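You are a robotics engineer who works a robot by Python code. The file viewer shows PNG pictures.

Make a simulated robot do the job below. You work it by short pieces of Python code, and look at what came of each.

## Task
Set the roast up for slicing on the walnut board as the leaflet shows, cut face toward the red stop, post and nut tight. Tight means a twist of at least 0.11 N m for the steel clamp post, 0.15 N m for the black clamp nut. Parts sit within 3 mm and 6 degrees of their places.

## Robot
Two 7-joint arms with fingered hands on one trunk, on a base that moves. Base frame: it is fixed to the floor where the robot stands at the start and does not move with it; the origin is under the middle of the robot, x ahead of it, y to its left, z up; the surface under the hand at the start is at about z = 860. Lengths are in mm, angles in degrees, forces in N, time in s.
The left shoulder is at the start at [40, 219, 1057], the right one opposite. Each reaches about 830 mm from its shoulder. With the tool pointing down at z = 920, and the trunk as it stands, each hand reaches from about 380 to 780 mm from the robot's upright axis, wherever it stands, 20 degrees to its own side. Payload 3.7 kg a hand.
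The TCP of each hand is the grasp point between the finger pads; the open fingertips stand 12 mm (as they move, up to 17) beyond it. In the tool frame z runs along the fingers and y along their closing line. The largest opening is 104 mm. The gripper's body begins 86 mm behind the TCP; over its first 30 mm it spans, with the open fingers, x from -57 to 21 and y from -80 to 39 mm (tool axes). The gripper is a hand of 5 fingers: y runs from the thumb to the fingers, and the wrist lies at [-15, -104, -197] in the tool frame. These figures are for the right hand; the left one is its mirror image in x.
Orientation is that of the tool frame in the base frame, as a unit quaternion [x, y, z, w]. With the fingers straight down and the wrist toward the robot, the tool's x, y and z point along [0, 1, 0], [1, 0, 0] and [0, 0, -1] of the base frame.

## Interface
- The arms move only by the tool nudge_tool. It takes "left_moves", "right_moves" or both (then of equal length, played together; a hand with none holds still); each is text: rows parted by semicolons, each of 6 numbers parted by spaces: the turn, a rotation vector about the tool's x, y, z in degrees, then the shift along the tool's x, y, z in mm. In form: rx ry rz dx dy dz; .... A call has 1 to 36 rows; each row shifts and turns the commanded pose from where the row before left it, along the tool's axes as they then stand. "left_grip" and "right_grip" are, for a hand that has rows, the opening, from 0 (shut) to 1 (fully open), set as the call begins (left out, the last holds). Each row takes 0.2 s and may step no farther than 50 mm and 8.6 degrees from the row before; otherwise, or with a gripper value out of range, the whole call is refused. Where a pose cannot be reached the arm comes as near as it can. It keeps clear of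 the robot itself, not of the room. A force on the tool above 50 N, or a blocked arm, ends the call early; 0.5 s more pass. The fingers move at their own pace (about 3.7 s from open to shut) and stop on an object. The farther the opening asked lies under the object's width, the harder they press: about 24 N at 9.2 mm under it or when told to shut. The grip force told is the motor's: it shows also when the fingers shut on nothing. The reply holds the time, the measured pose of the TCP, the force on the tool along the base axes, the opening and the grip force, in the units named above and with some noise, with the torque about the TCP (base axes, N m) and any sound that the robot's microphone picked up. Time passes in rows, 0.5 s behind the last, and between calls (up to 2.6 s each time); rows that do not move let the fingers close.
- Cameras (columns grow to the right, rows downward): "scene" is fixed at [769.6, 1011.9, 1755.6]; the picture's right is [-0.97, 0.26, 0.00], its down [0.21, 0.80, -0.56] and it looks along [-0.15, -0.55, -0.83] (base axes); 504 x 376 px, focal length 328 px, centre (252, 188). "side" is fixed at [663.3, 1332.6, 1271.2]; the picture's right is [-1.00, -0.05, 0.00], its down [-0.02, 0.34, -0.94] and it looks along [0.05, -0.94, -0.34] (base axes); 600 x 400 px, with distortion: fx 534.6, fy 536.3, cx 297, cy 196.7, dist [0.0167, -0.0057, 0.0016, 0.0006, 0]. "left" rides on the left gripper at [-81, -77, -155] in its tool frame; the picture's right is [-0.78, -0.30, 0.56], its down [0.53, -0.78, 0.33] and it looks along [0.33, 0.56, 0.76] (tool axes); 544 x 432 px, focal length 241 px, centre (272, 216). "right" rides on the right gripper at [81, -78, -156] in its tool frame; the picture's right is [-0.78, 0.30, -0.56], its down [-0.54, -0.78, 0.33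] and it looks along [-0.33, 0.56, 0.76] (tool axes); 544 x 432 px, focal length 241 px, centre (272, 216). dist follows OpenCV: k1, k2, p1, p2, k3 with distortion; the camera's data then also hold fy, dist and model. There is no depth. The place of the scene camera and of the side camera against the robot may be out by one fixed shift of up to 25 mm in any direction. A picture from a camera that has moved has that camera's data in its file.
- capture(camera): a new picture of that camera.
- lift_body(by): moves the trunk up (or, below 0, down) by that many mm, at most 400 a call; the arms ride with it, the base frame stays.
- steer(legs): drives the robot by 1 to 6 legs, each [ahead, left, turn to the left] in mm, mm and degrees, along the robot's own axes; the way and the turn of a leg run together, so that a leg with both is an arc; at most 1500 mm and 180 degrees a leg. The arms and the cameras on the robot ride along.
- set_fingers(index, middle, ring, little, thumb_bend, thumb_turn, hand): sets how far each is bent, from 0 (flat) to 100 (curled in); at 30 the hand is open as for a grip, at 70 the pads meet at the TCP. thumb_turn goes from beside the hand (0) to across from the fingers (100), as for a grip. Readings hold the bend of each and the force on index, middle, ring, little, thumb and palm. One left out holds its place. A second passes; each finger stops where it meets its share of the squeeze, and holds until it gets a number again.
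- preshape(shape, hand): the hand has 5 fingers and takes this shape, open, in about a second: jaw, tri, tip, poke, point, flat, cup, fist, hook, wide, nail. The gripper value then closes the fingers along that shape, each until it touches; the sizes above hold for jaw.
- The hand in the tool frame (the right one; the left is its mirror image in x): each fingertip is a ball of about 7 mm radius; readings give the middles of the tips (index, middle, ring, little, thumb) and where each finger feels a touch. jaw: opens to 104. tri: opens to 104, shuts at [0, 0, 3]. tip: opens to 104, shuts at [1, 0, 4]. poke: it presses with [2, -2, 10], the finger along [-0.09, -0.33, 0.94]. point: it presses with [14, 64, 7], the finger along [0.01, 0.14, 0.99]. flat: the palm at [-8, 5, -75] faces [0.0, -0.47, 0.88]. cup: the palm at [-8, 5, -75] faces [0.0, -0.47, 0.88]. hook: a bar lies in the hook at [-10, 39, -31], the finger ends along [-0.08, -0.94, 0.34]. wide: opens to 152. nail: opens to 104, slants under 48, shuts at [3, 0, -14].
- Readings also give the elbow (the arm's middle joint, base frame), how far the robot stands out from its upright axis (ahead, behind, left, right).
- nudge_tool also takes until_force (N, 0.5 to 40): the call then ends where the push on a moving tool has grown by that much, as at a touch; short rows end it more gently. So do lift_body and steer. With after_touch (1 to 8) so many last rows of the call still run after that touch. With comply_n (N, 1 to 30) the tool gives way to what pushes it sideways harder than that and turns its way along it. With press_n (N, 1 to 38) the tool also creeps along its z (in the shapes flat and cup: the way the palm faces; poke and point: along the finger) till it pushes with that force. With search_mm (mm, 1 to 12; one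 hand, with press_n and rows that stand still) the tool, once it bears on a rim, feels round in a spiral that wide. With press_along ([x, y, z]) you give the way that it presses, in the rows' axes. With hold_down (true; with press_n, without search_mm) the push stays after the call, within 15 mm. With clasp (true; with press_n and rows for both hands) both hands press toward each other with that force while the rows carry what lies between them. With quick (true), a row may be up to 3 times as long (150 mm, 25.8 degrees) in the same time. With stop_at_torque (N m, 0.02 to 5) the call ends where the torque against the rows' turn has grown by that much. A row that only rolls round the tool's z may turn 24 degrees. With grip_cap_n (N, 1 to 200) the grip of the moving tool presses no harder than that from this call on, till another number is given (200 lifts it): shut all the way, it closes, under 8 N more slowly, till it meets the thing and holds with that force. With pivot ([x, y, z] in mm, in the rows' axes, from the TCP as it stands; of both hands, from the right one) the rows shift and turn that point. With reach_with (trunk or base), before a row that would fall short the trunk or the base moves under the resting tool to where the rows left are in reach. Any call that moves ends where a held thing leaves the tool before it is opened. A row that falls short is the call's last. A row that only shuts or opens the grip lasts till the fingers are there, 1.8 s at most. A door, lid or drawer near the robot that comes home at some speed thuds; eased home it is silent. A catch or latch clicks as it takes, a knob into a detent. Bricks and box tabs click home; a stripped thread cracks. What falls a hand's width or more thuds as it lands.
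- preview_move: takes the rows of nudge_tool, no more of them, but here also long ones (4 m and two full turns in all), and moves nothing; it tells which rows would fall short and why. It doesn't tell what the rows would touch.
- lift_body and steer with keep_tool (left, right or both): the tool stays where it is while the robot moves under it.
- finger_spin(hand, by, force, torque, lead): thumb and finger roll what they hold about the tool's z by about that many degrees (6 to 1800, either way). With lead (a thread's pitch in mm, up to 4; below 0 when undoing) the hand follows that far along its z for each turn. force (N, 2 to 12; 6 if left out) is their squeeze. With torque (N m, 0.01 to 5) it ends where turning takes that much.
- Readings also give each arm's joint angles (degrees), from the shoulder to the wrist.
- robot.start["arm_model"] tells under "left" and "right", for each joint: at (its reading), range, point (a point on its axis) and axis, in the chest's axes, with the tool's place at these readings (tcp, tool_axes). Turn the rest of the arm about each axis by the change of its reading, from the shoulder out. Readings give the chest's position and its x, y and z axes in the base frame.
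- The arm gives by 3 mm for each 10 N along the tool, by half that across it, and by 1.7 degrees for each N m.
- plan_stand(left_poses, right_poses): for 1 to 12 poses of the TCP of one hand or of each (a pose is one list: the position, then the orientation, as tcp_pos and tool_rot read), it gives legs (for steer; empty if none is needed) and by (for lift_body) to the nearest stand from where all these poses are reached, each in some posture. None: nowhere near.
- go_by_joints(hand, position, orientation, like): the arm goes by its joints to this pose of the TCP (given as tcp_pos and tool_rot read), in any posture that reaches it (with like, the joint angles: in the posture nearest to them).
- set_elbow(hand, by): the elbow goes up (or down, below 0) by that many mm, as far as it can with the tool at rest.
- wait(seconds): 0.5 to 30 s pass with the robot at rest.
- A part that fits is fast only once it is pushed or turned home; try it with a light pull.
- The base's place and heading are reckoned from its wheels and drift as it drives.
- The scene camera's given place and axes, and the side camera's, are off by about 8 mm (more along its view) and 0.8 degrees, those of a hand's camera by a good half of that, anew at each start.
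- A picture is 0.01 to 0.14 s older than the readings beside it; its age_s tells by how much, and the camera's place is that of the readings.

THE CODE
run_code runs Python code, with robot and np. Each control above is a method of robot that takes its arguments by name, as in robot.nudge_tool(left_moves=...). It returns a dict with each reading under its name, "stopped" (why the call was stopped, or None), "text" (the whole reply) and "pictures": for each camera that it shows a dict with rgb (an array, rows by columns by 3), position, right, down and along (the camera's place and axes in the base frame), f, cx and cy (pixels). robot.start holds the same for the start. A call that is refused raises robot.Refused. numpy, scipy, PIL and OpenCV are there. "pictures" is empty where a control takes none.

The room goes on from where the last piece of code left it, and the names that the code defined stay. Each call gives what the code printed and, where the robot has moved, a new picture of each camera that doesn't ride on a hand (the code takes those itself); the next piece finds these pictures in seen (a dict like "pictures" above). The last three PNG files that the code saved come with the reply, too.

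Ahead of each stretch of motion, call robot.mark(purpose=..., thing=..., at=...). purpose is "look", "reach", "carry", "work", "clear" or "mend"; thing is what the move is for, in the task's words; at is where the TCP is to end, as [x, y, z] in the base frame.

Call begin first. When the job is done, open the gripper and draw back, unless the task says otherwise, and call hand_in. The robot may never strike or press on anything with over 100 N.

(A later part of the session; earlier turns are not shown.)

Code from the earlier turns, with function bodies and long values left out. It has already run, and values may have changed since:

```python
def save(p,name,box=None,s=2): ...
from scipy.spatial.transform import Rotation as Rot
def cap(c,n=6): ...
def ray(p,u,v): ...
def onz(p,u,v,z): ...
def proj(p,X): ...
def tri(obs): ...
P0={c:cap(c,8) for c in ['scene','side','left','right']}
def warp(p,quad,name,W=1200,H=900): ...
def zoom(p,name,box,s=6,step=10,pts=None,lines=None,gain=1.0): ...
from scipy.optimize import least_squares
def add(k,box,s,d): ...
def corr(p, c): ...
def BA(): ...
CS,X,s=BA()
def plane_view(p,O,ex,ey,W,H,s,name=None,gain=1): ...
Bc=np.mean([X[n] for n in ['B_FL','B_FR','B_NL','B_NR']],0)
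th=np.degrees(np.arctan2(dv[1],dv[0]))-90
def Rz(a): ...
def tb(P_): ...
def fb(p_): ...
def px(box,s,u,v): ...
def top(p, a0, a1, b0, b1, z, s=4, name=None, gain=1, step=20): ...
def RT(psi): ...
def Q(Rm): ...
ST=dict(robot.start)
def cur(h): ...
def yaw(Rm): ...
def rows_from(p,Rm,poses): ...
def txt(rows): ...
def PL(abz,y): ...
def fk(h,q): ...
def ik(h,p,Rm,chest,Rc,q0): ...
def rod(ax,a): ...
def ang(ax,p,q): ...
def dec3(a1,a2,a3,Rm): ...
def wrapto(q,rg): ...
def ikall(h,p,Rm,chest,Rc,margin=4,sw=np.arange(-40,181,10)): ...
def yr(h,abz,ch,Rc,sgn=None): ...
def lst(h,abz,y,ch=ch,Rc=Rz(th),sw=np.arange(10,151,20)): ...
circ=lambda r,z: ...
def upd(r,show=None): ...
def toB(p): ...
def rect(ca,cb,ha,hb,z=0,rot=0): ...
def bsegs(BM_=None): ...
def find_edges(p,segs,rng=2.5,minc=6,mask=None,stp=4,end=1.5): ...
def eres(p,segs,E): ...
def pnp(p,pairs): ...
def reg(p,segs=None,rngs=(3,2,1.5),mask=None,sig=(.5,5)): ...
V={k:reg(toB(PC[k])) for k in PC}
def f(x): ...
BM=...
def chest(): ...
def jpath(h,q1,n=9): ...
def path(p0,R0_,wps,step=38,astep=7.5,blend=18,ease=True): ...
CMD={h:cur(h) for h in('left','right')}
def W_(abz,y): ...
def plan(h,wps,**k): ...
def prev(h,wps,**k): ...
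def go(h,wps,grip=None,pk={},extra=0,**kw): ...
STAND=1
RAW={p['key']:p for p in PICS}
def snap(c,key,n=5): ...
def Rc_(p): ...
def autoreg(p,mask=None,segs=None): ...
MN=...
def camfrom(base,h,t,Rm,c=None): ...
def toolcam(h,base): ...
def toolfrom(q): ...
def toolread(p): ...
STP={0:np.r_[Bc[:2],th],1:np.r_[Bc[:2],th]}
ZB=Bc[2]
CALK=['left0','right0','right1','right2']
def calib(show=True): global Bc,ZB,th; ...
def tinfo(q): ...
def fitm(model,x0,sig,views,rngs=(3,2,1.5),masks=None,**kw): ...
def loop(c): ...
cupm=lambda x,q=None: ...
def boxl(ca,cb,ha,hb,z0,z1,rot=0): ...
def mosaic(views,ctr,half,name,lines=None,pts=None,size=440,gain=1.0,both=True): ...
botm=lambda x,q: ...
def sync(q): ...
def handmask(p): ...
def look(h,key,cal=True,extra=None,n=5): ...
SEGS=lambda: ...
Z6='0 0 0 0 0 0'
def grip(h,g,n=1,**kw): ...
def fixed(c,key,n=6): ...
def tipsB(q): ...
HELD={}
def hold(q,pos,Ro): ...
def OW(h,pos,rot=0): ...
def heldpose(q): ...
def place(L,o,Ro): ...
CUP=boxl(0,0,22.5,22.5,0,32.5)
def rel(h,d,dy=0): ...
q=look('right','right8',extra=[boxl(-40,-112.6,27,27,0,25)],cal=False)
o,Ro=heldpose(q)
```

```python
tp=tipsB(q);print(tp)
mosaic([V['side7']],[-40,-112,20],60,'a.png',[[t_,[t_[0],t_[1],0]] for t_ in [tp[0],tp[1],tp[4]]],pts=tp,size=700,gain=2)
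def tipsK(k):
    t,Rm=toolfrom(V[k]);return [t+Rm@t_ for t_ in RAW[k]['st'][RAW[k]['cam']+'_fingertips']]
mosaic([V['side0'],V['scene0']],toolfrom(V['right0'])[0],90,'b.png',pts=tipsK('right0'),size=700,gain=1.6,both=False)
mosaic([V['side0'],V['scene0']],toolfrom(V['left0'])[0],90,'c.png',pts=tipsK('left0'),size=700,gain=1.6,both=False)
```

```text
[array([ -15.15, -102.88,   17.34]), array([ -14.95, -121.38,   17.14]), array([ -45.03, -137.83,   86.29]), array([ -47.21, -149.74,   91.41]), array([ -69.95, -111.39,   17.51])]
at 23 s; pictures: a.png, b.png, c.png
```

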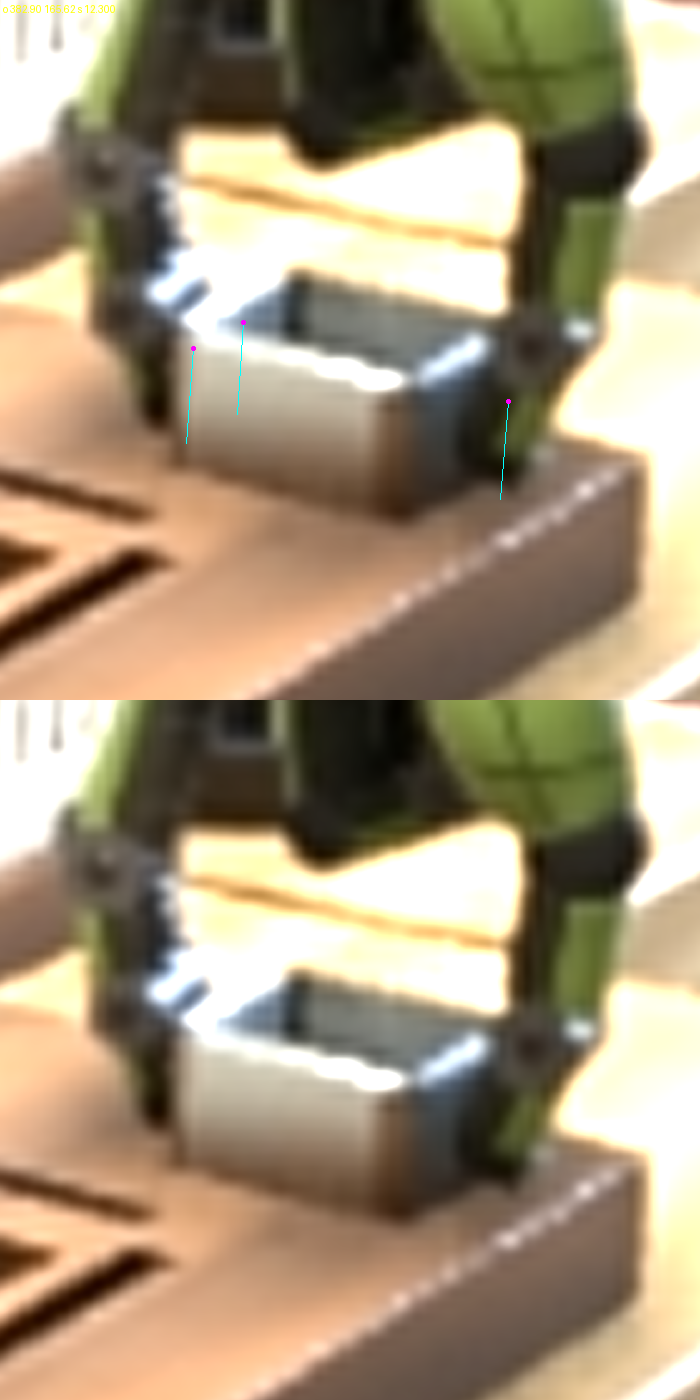

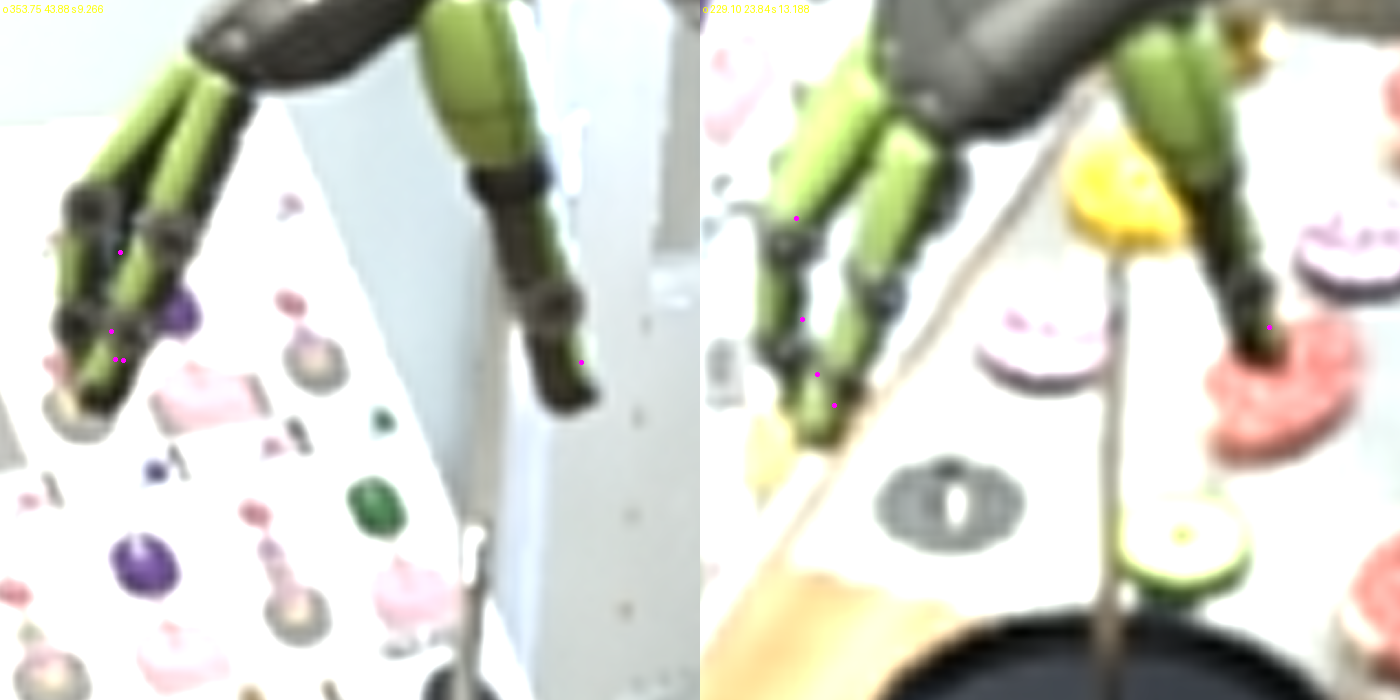

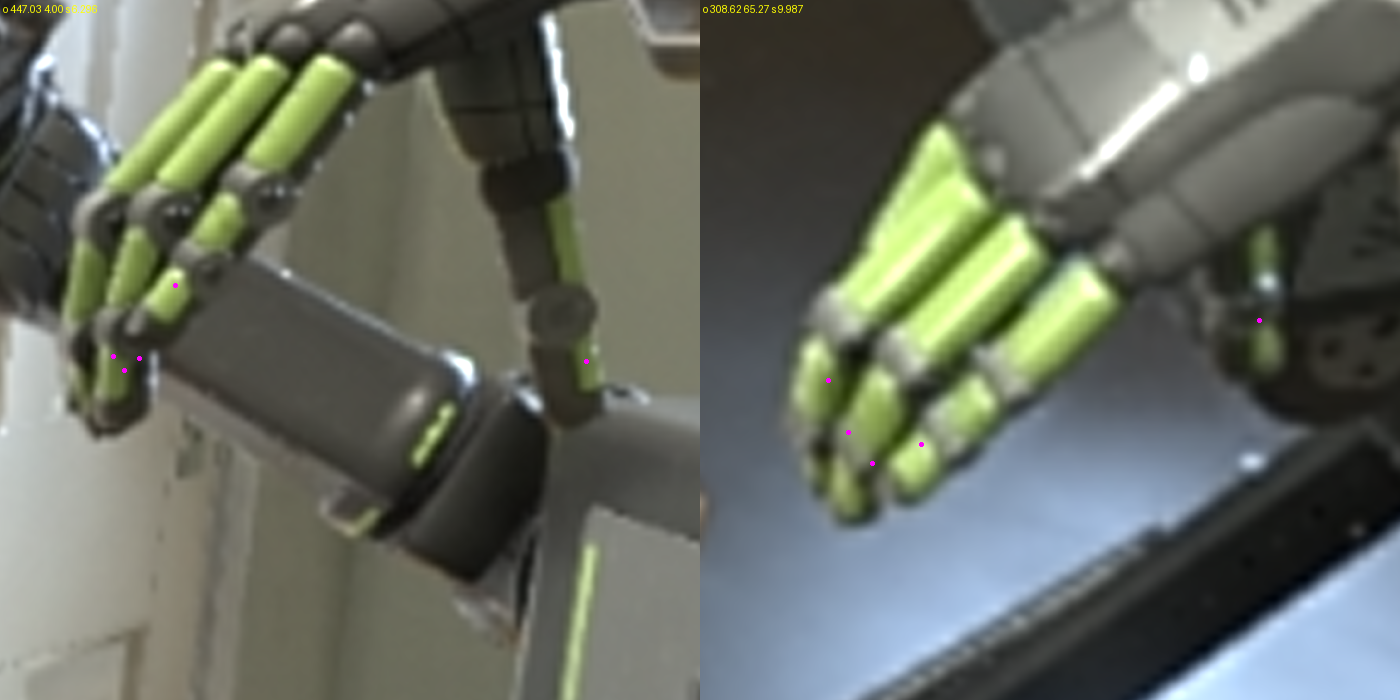

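```python
def press(h,n,rows=5,**kw):
    r=upd(robot.nudge_tool(**{h+'_moves':'; '.join([Z6]*rows)},press_n=n,**kw),h);CMD[h]=cur(h);return r
robot.mark(purpose='work',thing='steel drip cup',at=list(fb([-40,-112.3,13])))
press('right',8,6)
q=look('right','right9',extra=[boxl(-40,-112.6,27,27,0,25)],cal=False)
o,Ro=heldpose(q);print(ST['right_fingertips'])
mosaic([q,fixed('side','side9')],o+[0,0,25],55,'a.png',place(CUP,o,Ro)+[rect(*BM[5])],pts=tipsB(q),size=600,gain=1.6)
```

```text
t 24.5 stop None {'left_mean force': [0.18, -0.29, -0.02], 'right_mean force': [-1.22, -0.28, 6.82], 'right_touch': [[9.2, 22.2, 5.6], [-9.8, 21.2, 5.1], None, None, [0.2, -28.2, 6.7]], "right joints allow a turn about the tool's z of": [300.0, -60.0]}
 tcp [ -40.49 -111.95   21.07] yaw -0.45 tilt [0.58 0.6 ] F [-0.52 -1.34  7.6 ] T [0.01 0.16 0.01]
 w 38.3 gf 9.9 ff [5.9, 4.6, 0.0, 0.0, 15.7, 0.0] q [92.6, 42.9, -83.2, 133.8, -120.3, 93.5, -92.2]
right9 n 351 med 0.10 c [-0.04 -0.   -0.02  0.09 -0.13 -0.1 ]
vis tool [ -40.21 -111.5    20.26] yaw -0.59 tilt [0.63 0.41]
   read [ -39.87 -112.25   20.75] -0.47 cmd [ -40.49 -111.95   21.07] -0.45
held obj at [ -40.57 -111.63   -8.34] rot [ 0.23 -0.39 -0.18]
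[[9.3, 24.9, 3.4], [-9.6, 26.2, 3.8], [-25.6, -4.0, -66.0], [-37.5, -6.0, -71.2], [0.2, -29.8, 2.7]]
at 25 s; pictures: scene, side, a.png
```

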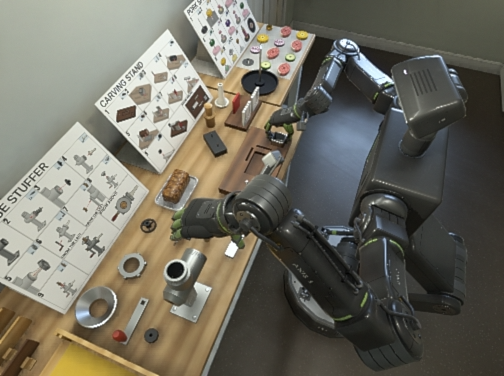

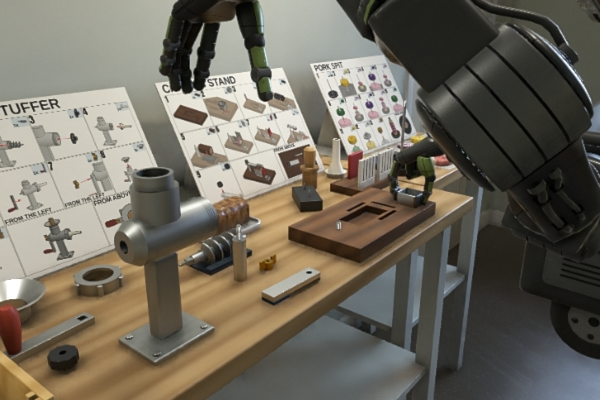

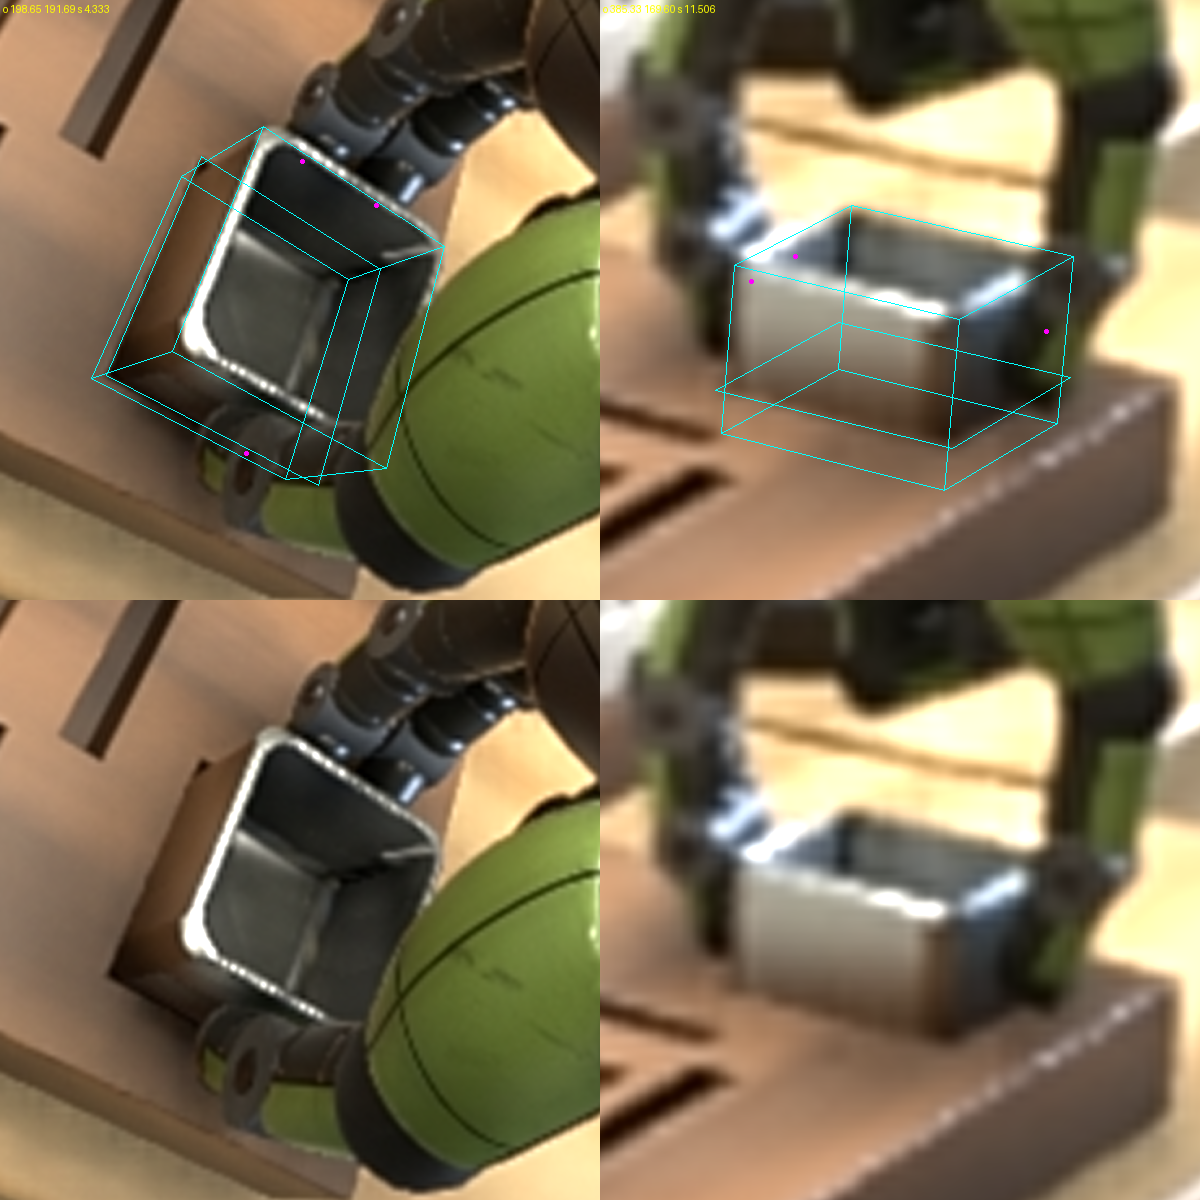

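```python
robot.mark(purpose='clear',thing='steel drip cup',at=list(fb([-40,-112.3,24])))
r=upd(robot.nudge_tool(right_moves='0 0 0 0 0 -1; 0 0 0 0 0 -1; '+Z6+'; '+Z6,right_grip=0.58),'right');CMD['right']=cur('right')
q=look('right','right10',extra=[boxl(-40,-112.6,27,27,0,25)],cal=False)
mosaic([q,fixed('side','side10')],[-40,-112.6,12],50,'a.png',boxl(-40.1,-112.6,22.5,22.5,0,16),pts=tipsB(q),size=600,gain=1.4)
def ball(q,c,r=7):
    c=np.array(c,float);n=c-q['position'];n/=np.linalg.norm(n);u=np.cross(n,[0.3,0.2,1]);u/=np.linalg.norm(u);v=np.cross(n,u)
    return [c+r*(u*np.cos(t)+v*np.sin(t)) for t in np.linspace(0,2*np.pi,25)]
vs=[toolcam(h,RAW[h+'0']) for h in('left','right')]
mosaic(vs,[0,0,0],85,'b.png',lambda q:[ball(q,t_) for t_ in robot.start[q['cam']+'_fingertips']],size=700,gain=1.8,both=False)
```

```text
t 25.8 stop None {'left_mean force': [0.14, -0.19, 0.34], 'right_mean force': [-0.09, 0.12, 3.91], 'right_touch': [[13.3, 40.7, 11.9], [-12.9, 39.4, 12.4], None, None, None], "right joints allow a turn about the tool's z of": [300.0, -60.0]}
 tcp [ -38.14 -111.64   20.97] yaw -0.45 tilt [0.58 0.6 ] F [-0.11  0.16  2.9 ] T [-0.03 -0.11  0.02]
 w 66.6 gf 8.3 ff [1.5, 1.0, 0.1, 0.0, 0.2, 0.0] q [92.5, 42.8, -83.4, 133.7, -120.7, 93.5, -92.1]
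right10 n 350 med 0.10 c [-0.04  0.   -0.01  0.05 -0.13 -0.1 ]
vis tool [ -38.87 -111.11   19.71] yaw -0.61 tilt [0.83 0.33]
   read [ -38.71 -111.97   20.81] -0.46 cmd [ -38.14 -111.64   20.97] -0.45
at 26 s; pictures: scene, side, a.png, b.png
```

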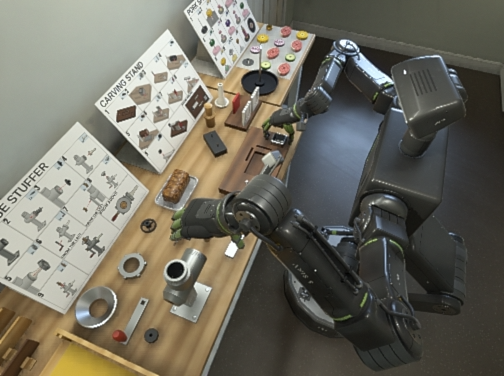

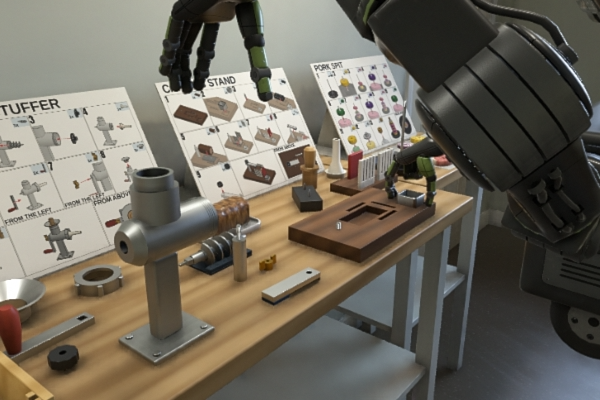

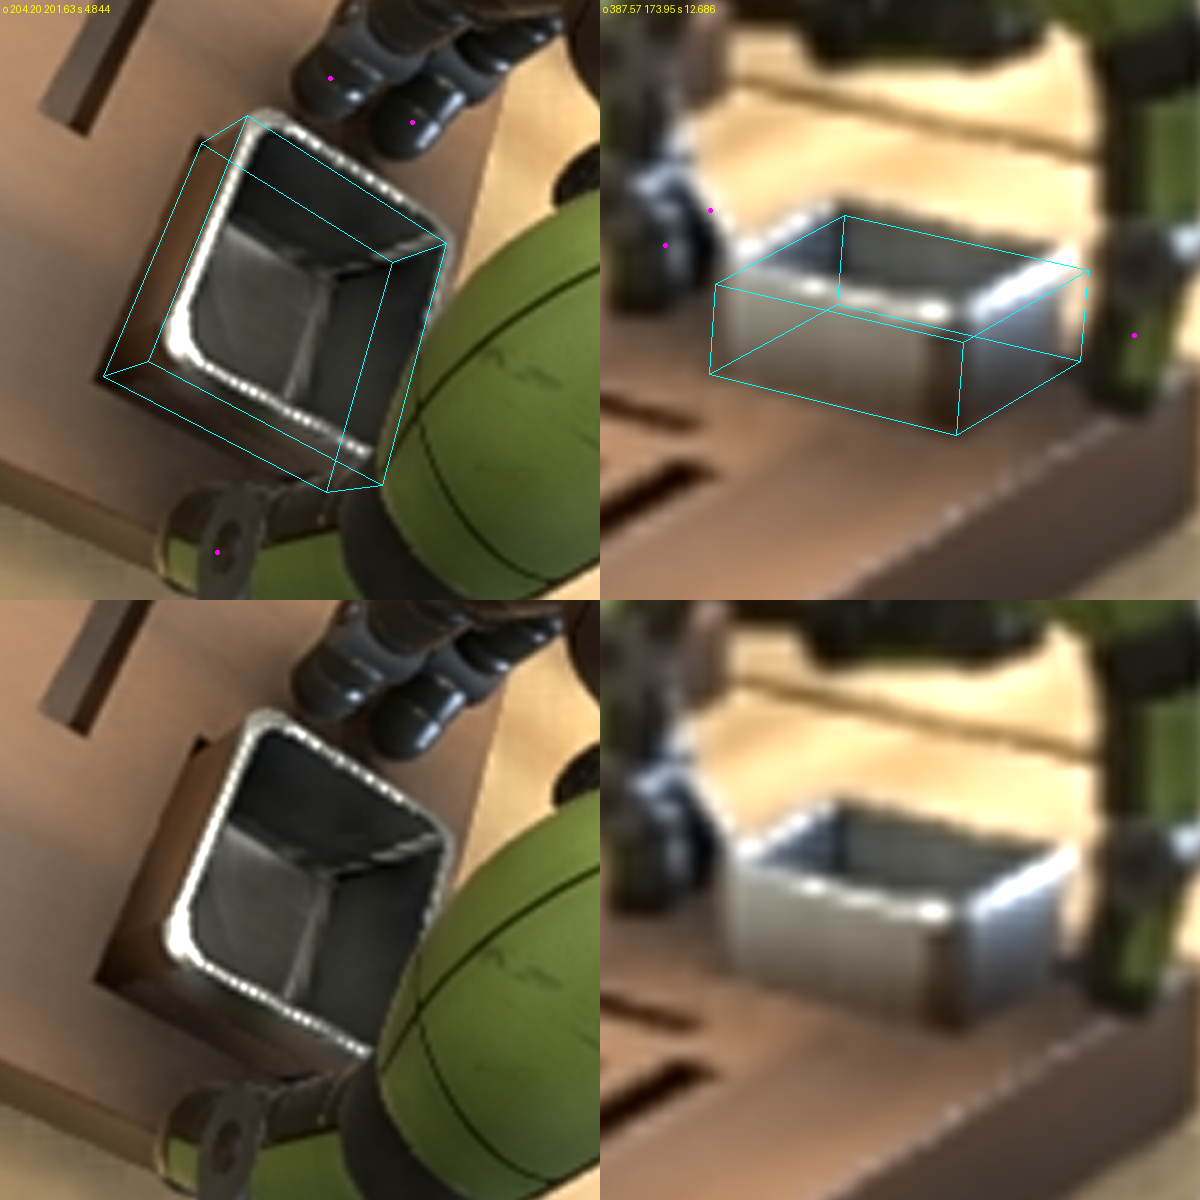

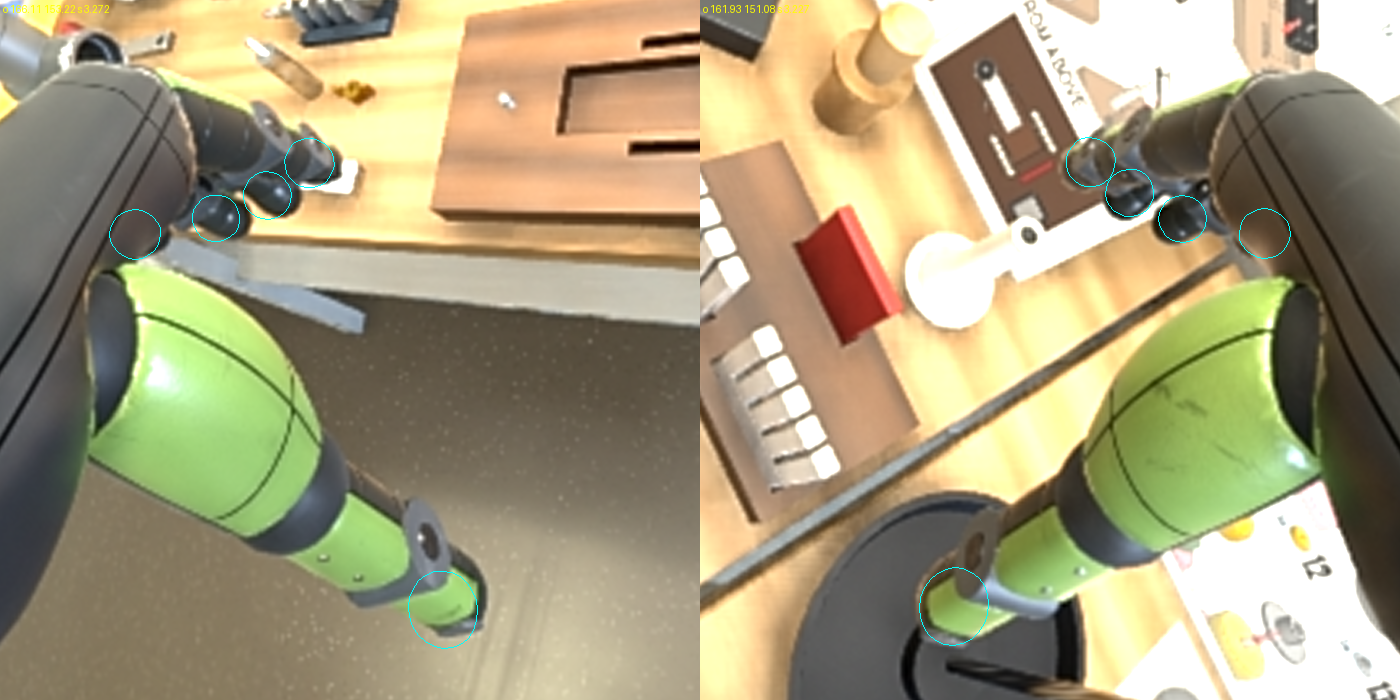

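```python
ks=['right0','right1','right2','right3','right4','right6','right9']
def f(x,ret=False):
    sg=bsegs(BM+x[:24].reshape(6,4));r=[];qs={}
    for i,k in enumerate(ks):
        q=corr(V[k],x[27+6*i:33+6*i]);q['f']=q['f']+x[24];q['cx']=q['cx']+x[25];q['cy']=q['cy']+x[26];qs[k]=q
        r.append(eres(q,sg,V[k]['E'])/.25)
    return qs if ret else np.concatenate(r+[x[[0,1,3]]*100,x[25:27]/3])
s=least_squares(f,np.zeros(27+6*len(ks)),loss='cauchy');print(BM+s.x[:24].reshape(6,4),s.x[24:27],np.median(abs(s.fun))*.25)
for k,q_ in f(s.x,True).items():
    t,Rm=toolread(RAW[k]);t2,R2=toolfrom(q_);print(k,tb(t),t2,t2-tb(t),np.degrees(R2[:2,2]),np.degrees((Rz(th).T@Rm)[:2,2]),yaw(R2)-yaw(Rm)+th)
# depth of the cup pocket
mosaic([V['right4'],V['side0'],V['right1']],[-40,-112.6,-5],42,'a.png',boxl(*BM[5],-12,0)+[rect(*BM[5],-16)],gain=1.8)
mosaic([V['right2'],V['side0'],V['right1']],[0,-10,-5],70,'b.png',boxl(*BM[1],-12,0)+[rect(*BM[1],-16)],gain=1.8)
```

```text
[[  -0.      0.     79.98  150.  ]
 [  -0.19   10.3    25.84   53.01]
 [  37.26  -19.69    4.31   32.72]
 [ -37.2   -19.77    4.62   32.72]
 [  -0.03  -65.86   28.59    4.63]
 [ -40.46 -112.31   24.04   24.02]] [-1.02 -0.09  0.24] 0.05843851680839052
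right0 [ 110.82 -283.74  223.88] [ 115.85 -279.04  224.67] [5.03 4.7  0.79] [ 0.11 -0.33] [-0.03  0.03] 0.5426943394575972
right1 [ 55.04  28.44 224.84] [ 58.18  28.34 223.59] [ 3.14 -0.1  -1.25] [-0.7   0.18] [-0.14 -0.09] 0.06470462515818554
right2 [  17.9  -219.53   59.57] [  17.92 -220.46   58.72] [ 0.02 -0.93 -0.85] [-0.12  0.14] [-0.    0.34] -0.019802773812891417
right3 [  24.49 -217.54    2.34] [  23.3  -218.46    0.75] [-1.18 -0.92 -1.59] [0.03 0.09] [0.06 0.18] -0.11474632578048727
right4 [ -37.88 -203.24    2.81] [ -38.23 -202.58    1.71] [-0.35  0.66 -1.1 ] [-0.08  0.1 ] [-0.07  0.09] 0.06229748201860019
right6 [ -39.3  -112.38   34.04] [ -39.76 -111.77   32.89] [-0.46  0.6  -1.15] [-0.34 -0.28] [-0.24 -0.12] 0.06943619651747923
right9 [ -39.87 -112.25   20.75] [ -39.85 -111.55   19.56] [ 0.02  0.69 -1.18] [0.48 0.52] [0.56 0.64] -0.056500550864051036
at 26 s; pictures: a.png, b.png
```

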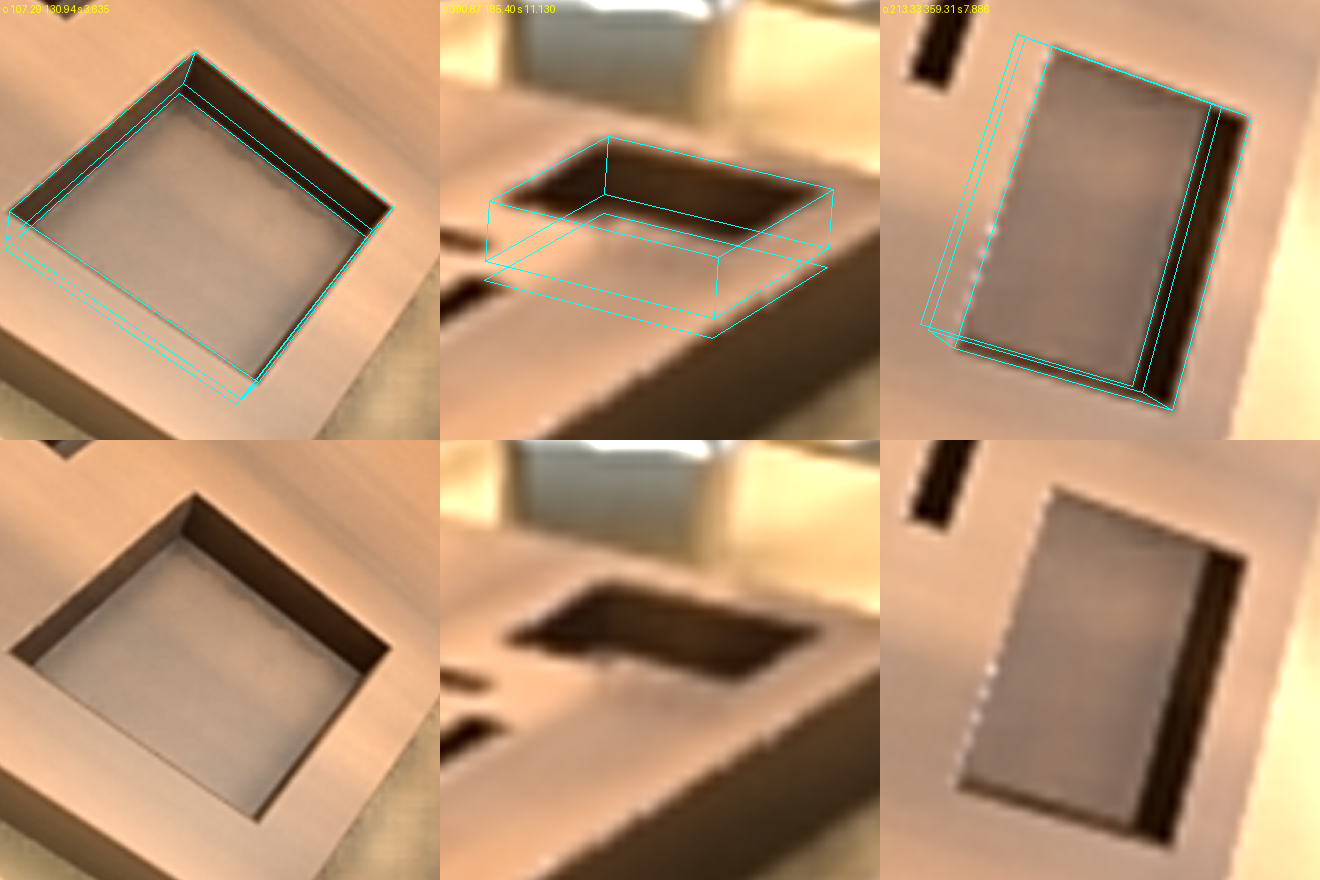

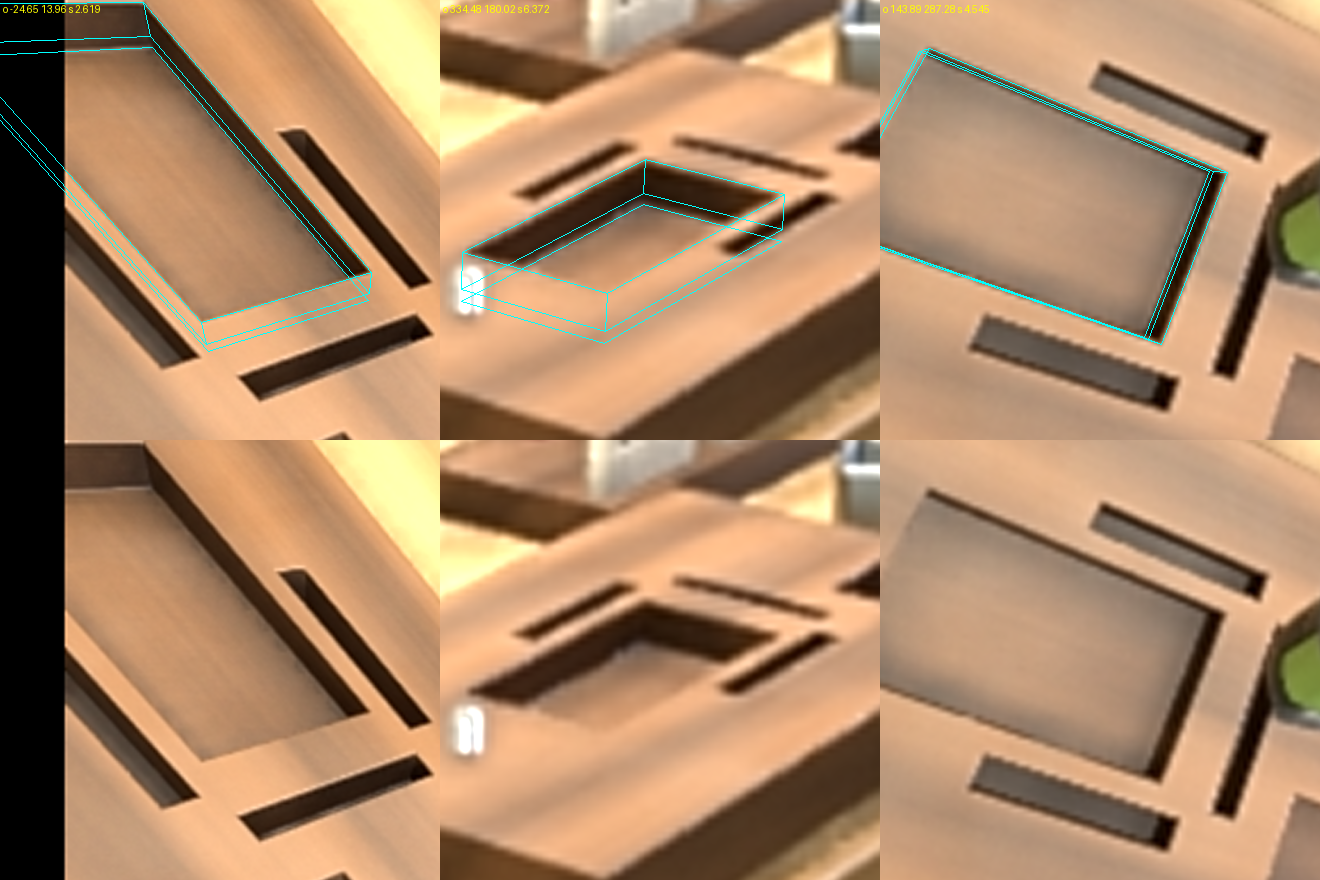

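```python
BM=np.array([[0,0,80,150],[-0.1,10.2,25.9,53],[37.22,-19.8,4.5,32.7],[-37.22,-19.8,4.55,32.7],[0,-65.9,28.6,4.6],[-40.4,-112.3,24,24]])
for k in list(V):
    if k.startswith(('left','right')) or k in('side0','scene0'):
        m=handmask(V[k]) if k.startswith(('left','right')) else None
        if k in('right6','right7','right8','right9','right10'): m=V[k]['mask']
        V[k]=reg(V[k],rngs=(1.5,1.5),mask=m,sig=(1,10) if m is not None else (.1,2));V[k]['segs']=bsegs()
for k in V:
    for c in('side','scene'):
        if k.startswith(c):
            for a in('position','right','down','along'): V[k][a]=V[c+'0'][a]
def mp(o,s,u,v): return o[0]+u/s,o[1]+v/s
for nm,kh,ks_,oh,sh,os_,ss,h_,s_ in [('thumb disc','right9','side9',(198.65,191.69),4.333,(385.33,160.60),11.506,(243,485),(468,282)),
  ('index pip','right9','side9',(198.65,191.69),4.333,(385.33,160.60),11.506,(385,20),(63,117)),
  ('index ball','right10','side10',(204.20,201.63),4.844,(387.57,173.95),12.686,(325,88),(45,275)),
  ('thumb ball','right10','side10',(204.20,201.63),4.844,(387.57,173.95),12.686,(203,543),(525,375))]:
    x,e=tri([(V[kh],*mp(oh,sh,*h_)),(V[ks_],*mp(os_,ss,*s_))]);t,Rm=toolfrom(V[kh]);print(nm,x,Rm.T@(x-t),e)
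print(ST['right_fingertips'])
for h_,s_ in [((268,115),(143,252)),((180,348),(345,313)),((447,232),(232,205))]:
    print(tri([(V['right10'],*mp((204.20,201.63),4.844,*h_)),(V['side10'],*mp((387.57,173.95),12.686,*s_))]))
mosaic([V['right10'],V['side10']],[-40,-112.6,12],50,'a.png',boxl(-40.1,-112.6,22.5,22.5,0,20.5),size=600,gain=1.4,both=False)
```

```text
thumb disc [-82.45 -92.45  53.24] [ 18.67 -42.12 -33.28] [array([ 0. , -4.8]), array([1.3, 0.2])]
index pip [ -8.72 -85.24  66.45] [ 26.7   31.68 -45.66] [array([ 4.1, -9.6]), array([2.5, 2.3])]
index ball [   2.69 -105.03    8.46] [ 6.21 41.27 11.82] [array([ 0.3, -1. ]), array([0.4, 0.3])]
thumb ball [ -80.59 -111.8     8.39] [ -1.39 -41.92  10.66] [array([0. , 0.4]), array([-0.1, -0. ])]
[[9.2, 37.3, 4.4], [-9.0, 38.9, 3.2], [-25.7, -6.6, -56.6], [-37.9, -8.2, -63.1], [-0.2, -43.6, 3.2]]
(array([-20.69, -90.77,  22.65]), [array([-0.4,  1.2]), array([-0.4, -0.3])])
(array([-58.82, -92.19,  19.3 ]), [array([ 0.2, -1.4]), array([0.5, 0.1])])
(array([ -16.41, -133.02,   18.08]), [array([ 0.1, -0.4]), array([0.1, 0.1])])
at 26 s; pictures: a.png
```

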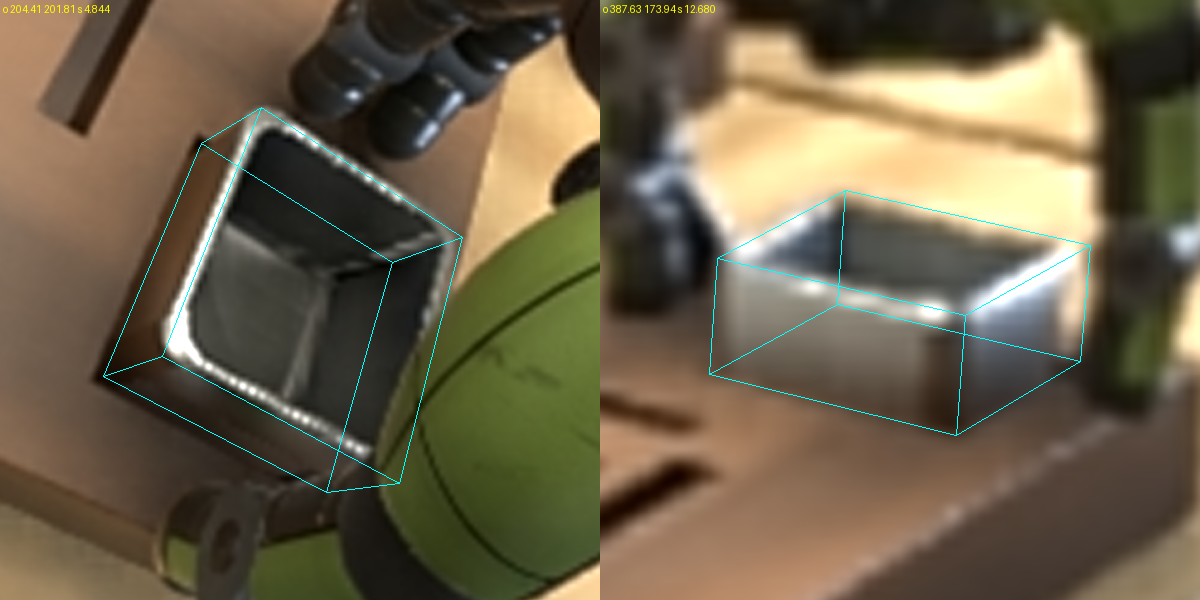

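```python
TIPS=[]
c=toolcam('right',RAW['right0']);off=np.array([-1.8,2.3,7.6])
# points near the grasp, in camera coordinates
TP3=[('right',np.array(X_,float),Rc_(c).T@(np.array(X_)+off-c['position']),1.0) for X_ in([0,20,4],[0,-20,4])]
TP3+=[('left',X_,pc*[-1,1,1]+[-0.3,0,0],2.0) for _,X_,pc,_ in TP3]
def calib(show=True):
    global Bc,th,ZB
    sts=sorted(STP);ns=len(sts);TR_={k:toolread(RAW[k]) for k in CALK}
    x0=np.r_[CS['left'],CS['right'],ZB,np.ravel([STP[s] for s in sts])]
    LI={}
    for k in CALK:
        q=V[k];sg=q.get('segs',bsegs());e0=eres(q,sg,q['E'])/.25;wt=1/np.sqrt(1+e0**2)
        J=np.stack([(eres(corr(q,np.eye(6)[i]*1e-3),sg,q['E'])/.25-e0)/1e-3*wt for i in range(6)],1)
        C=np.linalg.inv(J.T@J+np.eye(6)*1e-4)*9
        h=q['cam'];l=-MN[h][1].T@MN[h][0];G=np.eye(6);G[3:,:3]=np.radians(1)*np.array([[0,-l[2],l[1]],[l[2],0,-l[0]],[-l[1],l[0],0]])
        C=C+G@np.diag([.17**2]*3+[1.]*3)@G.T
        LI[k]=np.linalg.cholesky(np.linalg.inv(C)).T
    def f(x,raw=False):
        cs={'left':x[:6],'right':x[6:12]};r=[x[:12]/np.tile([.4,.4,.4,4,4,10],2)];o={}
        for k in CALK:
            h=RAW[k]['cam'];sp=x[13+3*sts.index(RAW[k]['stand']):][:3];Rb=Rz(sp[2]).T;t,Rm=TR_[k]
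            q=camfrom(V[k],h,Rb@(t-[sp[0],sp[1],x[12]]),Rb@Rm,cs[h]);Rv=Rc_(V[k])
            d=np.r_[np.degrees(Rot.from_matrix(Rv.T@Rc_(q)).as_rotvec()),Rv.T@(q['position']-V[k]['position'])]
            r.append(LI[k]@d);o[k]=LI[k]@d
        for h,X_,pc,sg in TP3:
            c=camfrom(P0[h],h,np.zeros(3),np.eye(3),cs[h]);r.append((Rc_(c).T@(X_-c['position'])-pc)/sg);o[h+str(X_)]=r[-1]
        return o if raw else np.concatenate(r)
    s=least_squares(f,x0);x=s.x;sd=np.sqrt(np.diag(np.linalg.inv(s.jac.T@s.jac)))
    CS['left'],CS['right'],ZB=x[:6],x[6:12],x[12]
    for i,k in enumerate(sts): STP[k]=x[13+3*i:16+3*i]
    Bc=np.r_[STP[STAND][:2],ZB];th=STP[STAND][2]
    print('L',CS['left'],'R',CS['right'],'z %.2f'%ZB,STP)
    if show:
        print('sd',sd)
        for k,v in f(x,True).items(): print(k,v)
calib()
q=V['right10'];tinfo(q);sync(q)
robot.mark(purpose='work',thing='steel drip cup',at=list(fb([-39.5,-112.4,16])))
go('right',[W_([-39.3,-112.4,20.5],0)],pk=dict(step=6))
grip('right',0.2,grip_cap_n=16)
q=look('right','right11',extra=[boxl(-40,-112.6,27,27,0,25)],cal=False)
press('right',12,7)
q=look('right','right12',extra=[boxl(-40,-112.6,27,27,0,25)],cal=False)
mosaic([q,fixed('side','side12')],[-40,-112.6,12],50,'a.png',boxl(-40.4,-112.3,22.5,22.5,0,16.5),pts=tipsB(q),size=600,gain=1.4)
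```

```text
L [ 0.17 -0.36  0.3  -1.64 -0.27 -9.47] R [-0.21  0.28 -0.36  1.53 -1.82 -7.75] z 888.34 {0: array([562.  , 330.18, -35.59]), 1: array([566.16, 331.9 , -35.02])}
sd [0.24 0.23 0.23 1.59 1.5  1.14 0.12 0.11 0.16 0.75 0.77 0.67 0.78 1.37 1.18 0.22 0.88 0.81 0.2 ]
left0 [-0.02  0.46 -0.44  0.27  0.11  1.22]
right0 [-0.02 -0.45  0.05  0.04  0.68  0.27]
right1 [-0.86  0.45 -0.09 -0.9   0.55 -0.16]
right2 [ 0.61 -0.4   0.38 -0.5   0.28 -0.41]
right3 [ 0.93 -0.09 -0.32  0.28 -0.59 -0.39]
right4 [-0.36  0.24 -0.11  0.19 -0.15 -0.02]
right5 [-0.34  0.36  0.01  0.4  -0.08 -0.16]
right6 [ 0.37 -0.19  0.59  0.43 -0.18  0.13]
right[ 0. 20.  4.] [ 0.21 -0.15 -0.28]
right[  0. -20.   4.] [ 0.21 -0.17 -0.31]
left[ 0. 20.  4.] [ 0.23 -0.13  0.65]
left[  0. -20.   4.] [ 0.2  -0.21  0.52]
vis tool [ -36.4  -112.67   12.47] yaw -0.60 tilt [0.77 0.48]
t 26.4 stop stopped in row 2 (right hand): the held thing left the tool; the commanded pose is now the measured one {"right joints allow a turn about the tool's z of": [300.0, -60.0], 'stopped in row 2 (right hand)': 'the held thing left the tool; the commanded pose is now the measured one'}
 tcp [ -39.12 -112.77   16.66] yaw 0.05 tilt [-0.04  0.41] F [ 0.22  0.03 -0.6 ] T [-0.   -0.01 -0.03]
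 w 59.3 gf 0.1 ff [0.0, 0.0, 0.1, 0.0, 0.1, 0.1] q [93.1, 42.8, -82.8, 133.6, -119.0, 93.7, -93.0]
 rows 2 meas-cmd [ 0.18 -0.37 -3.84] [0.41 0.04 0.05]
t 27.7 stop None {'left_mean force': [0.03, 0.11, -0.18], 'right_mean force': [0.02, 0.15, 0.24], 'right_touch': [[8.9, 22.0, 3.8], [-8.7, 22.3, 3.5], None, None, [-0.6, -25.0, 2.5]], "right joints allow a turn about the tool's z of": [300.0, -60.0]}
 tcp [ -39.53 -113.06   16.56] yaw 0.05 tilt [-0.04  0.41] F [ 0.49  0.34 -0.2 ] T [-0.   -0.03  0.  ]
 w 38.9 gf 15.8 ff [7.4, 8.1, 0.1, 0.0, 15.5, 0.0] q [93.0, 42.9, -82.8, 133.7, -119.1, 93.7, -92.9]
 tips [[9.6, 26.2, 3.8], [-9.1, 26.1, 3.8], [-24.2, -7.2, -61.3], [-35.9, -7.8, -65.5], [-0.6, -29.3, 3.0]]
right11 n 344 med 0.08 c [-0.02  0.01 -0.   -0.   -0.08 -0.06]
vis tool [ -38.95 -113.22   15.57] yaw -0.04 tilt [0.06 0.25]
   read [ -39.27 -113.08   16.15] 0.05 cmd [ -39.12 -112.77   16.66] 0.05
t 29.3 stop None {'left_mean force': [-0.09, -0.09, 0.03], 'right_mean force': [-0.78, -0.19, 10.26], 'right_touch': [[8.6, 21.5, 4.0], [-9.6, 21.1, 3.0], None, None, [0.2, -23.9, 2.1]], "right joints allow a turn about the tool's z of": [300.0, -60.0]}
 tcp [ -39.19 -113.19   13.46] yaw -0.05 tilt [0.37 0.46] F [-0.32 -0.59 12.6 ] T [ 0.01  0.08 -0.02]
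 w 39.1 gf 16.4 ff [7.5, 9.0, 0.0, 0.0, 17.2, 0.1] q [92.6, 43.0, -83.0, 133.8, -120.0, 93.3, -92.9]
right12 n 348 med 0.08 c [-0.02  0.   -0.    0.01 -0.06 -0.05]
vis tool [ -38.5  -113.02   13.92] yaw -0.03 tilt [0.45 0.45]
   read [ -38.39 -113.26   13.24] 0.01 cmd [ -39.19 -113.19   13.46] -0.05
at 29 s; pictures: scene, side, a.png
```

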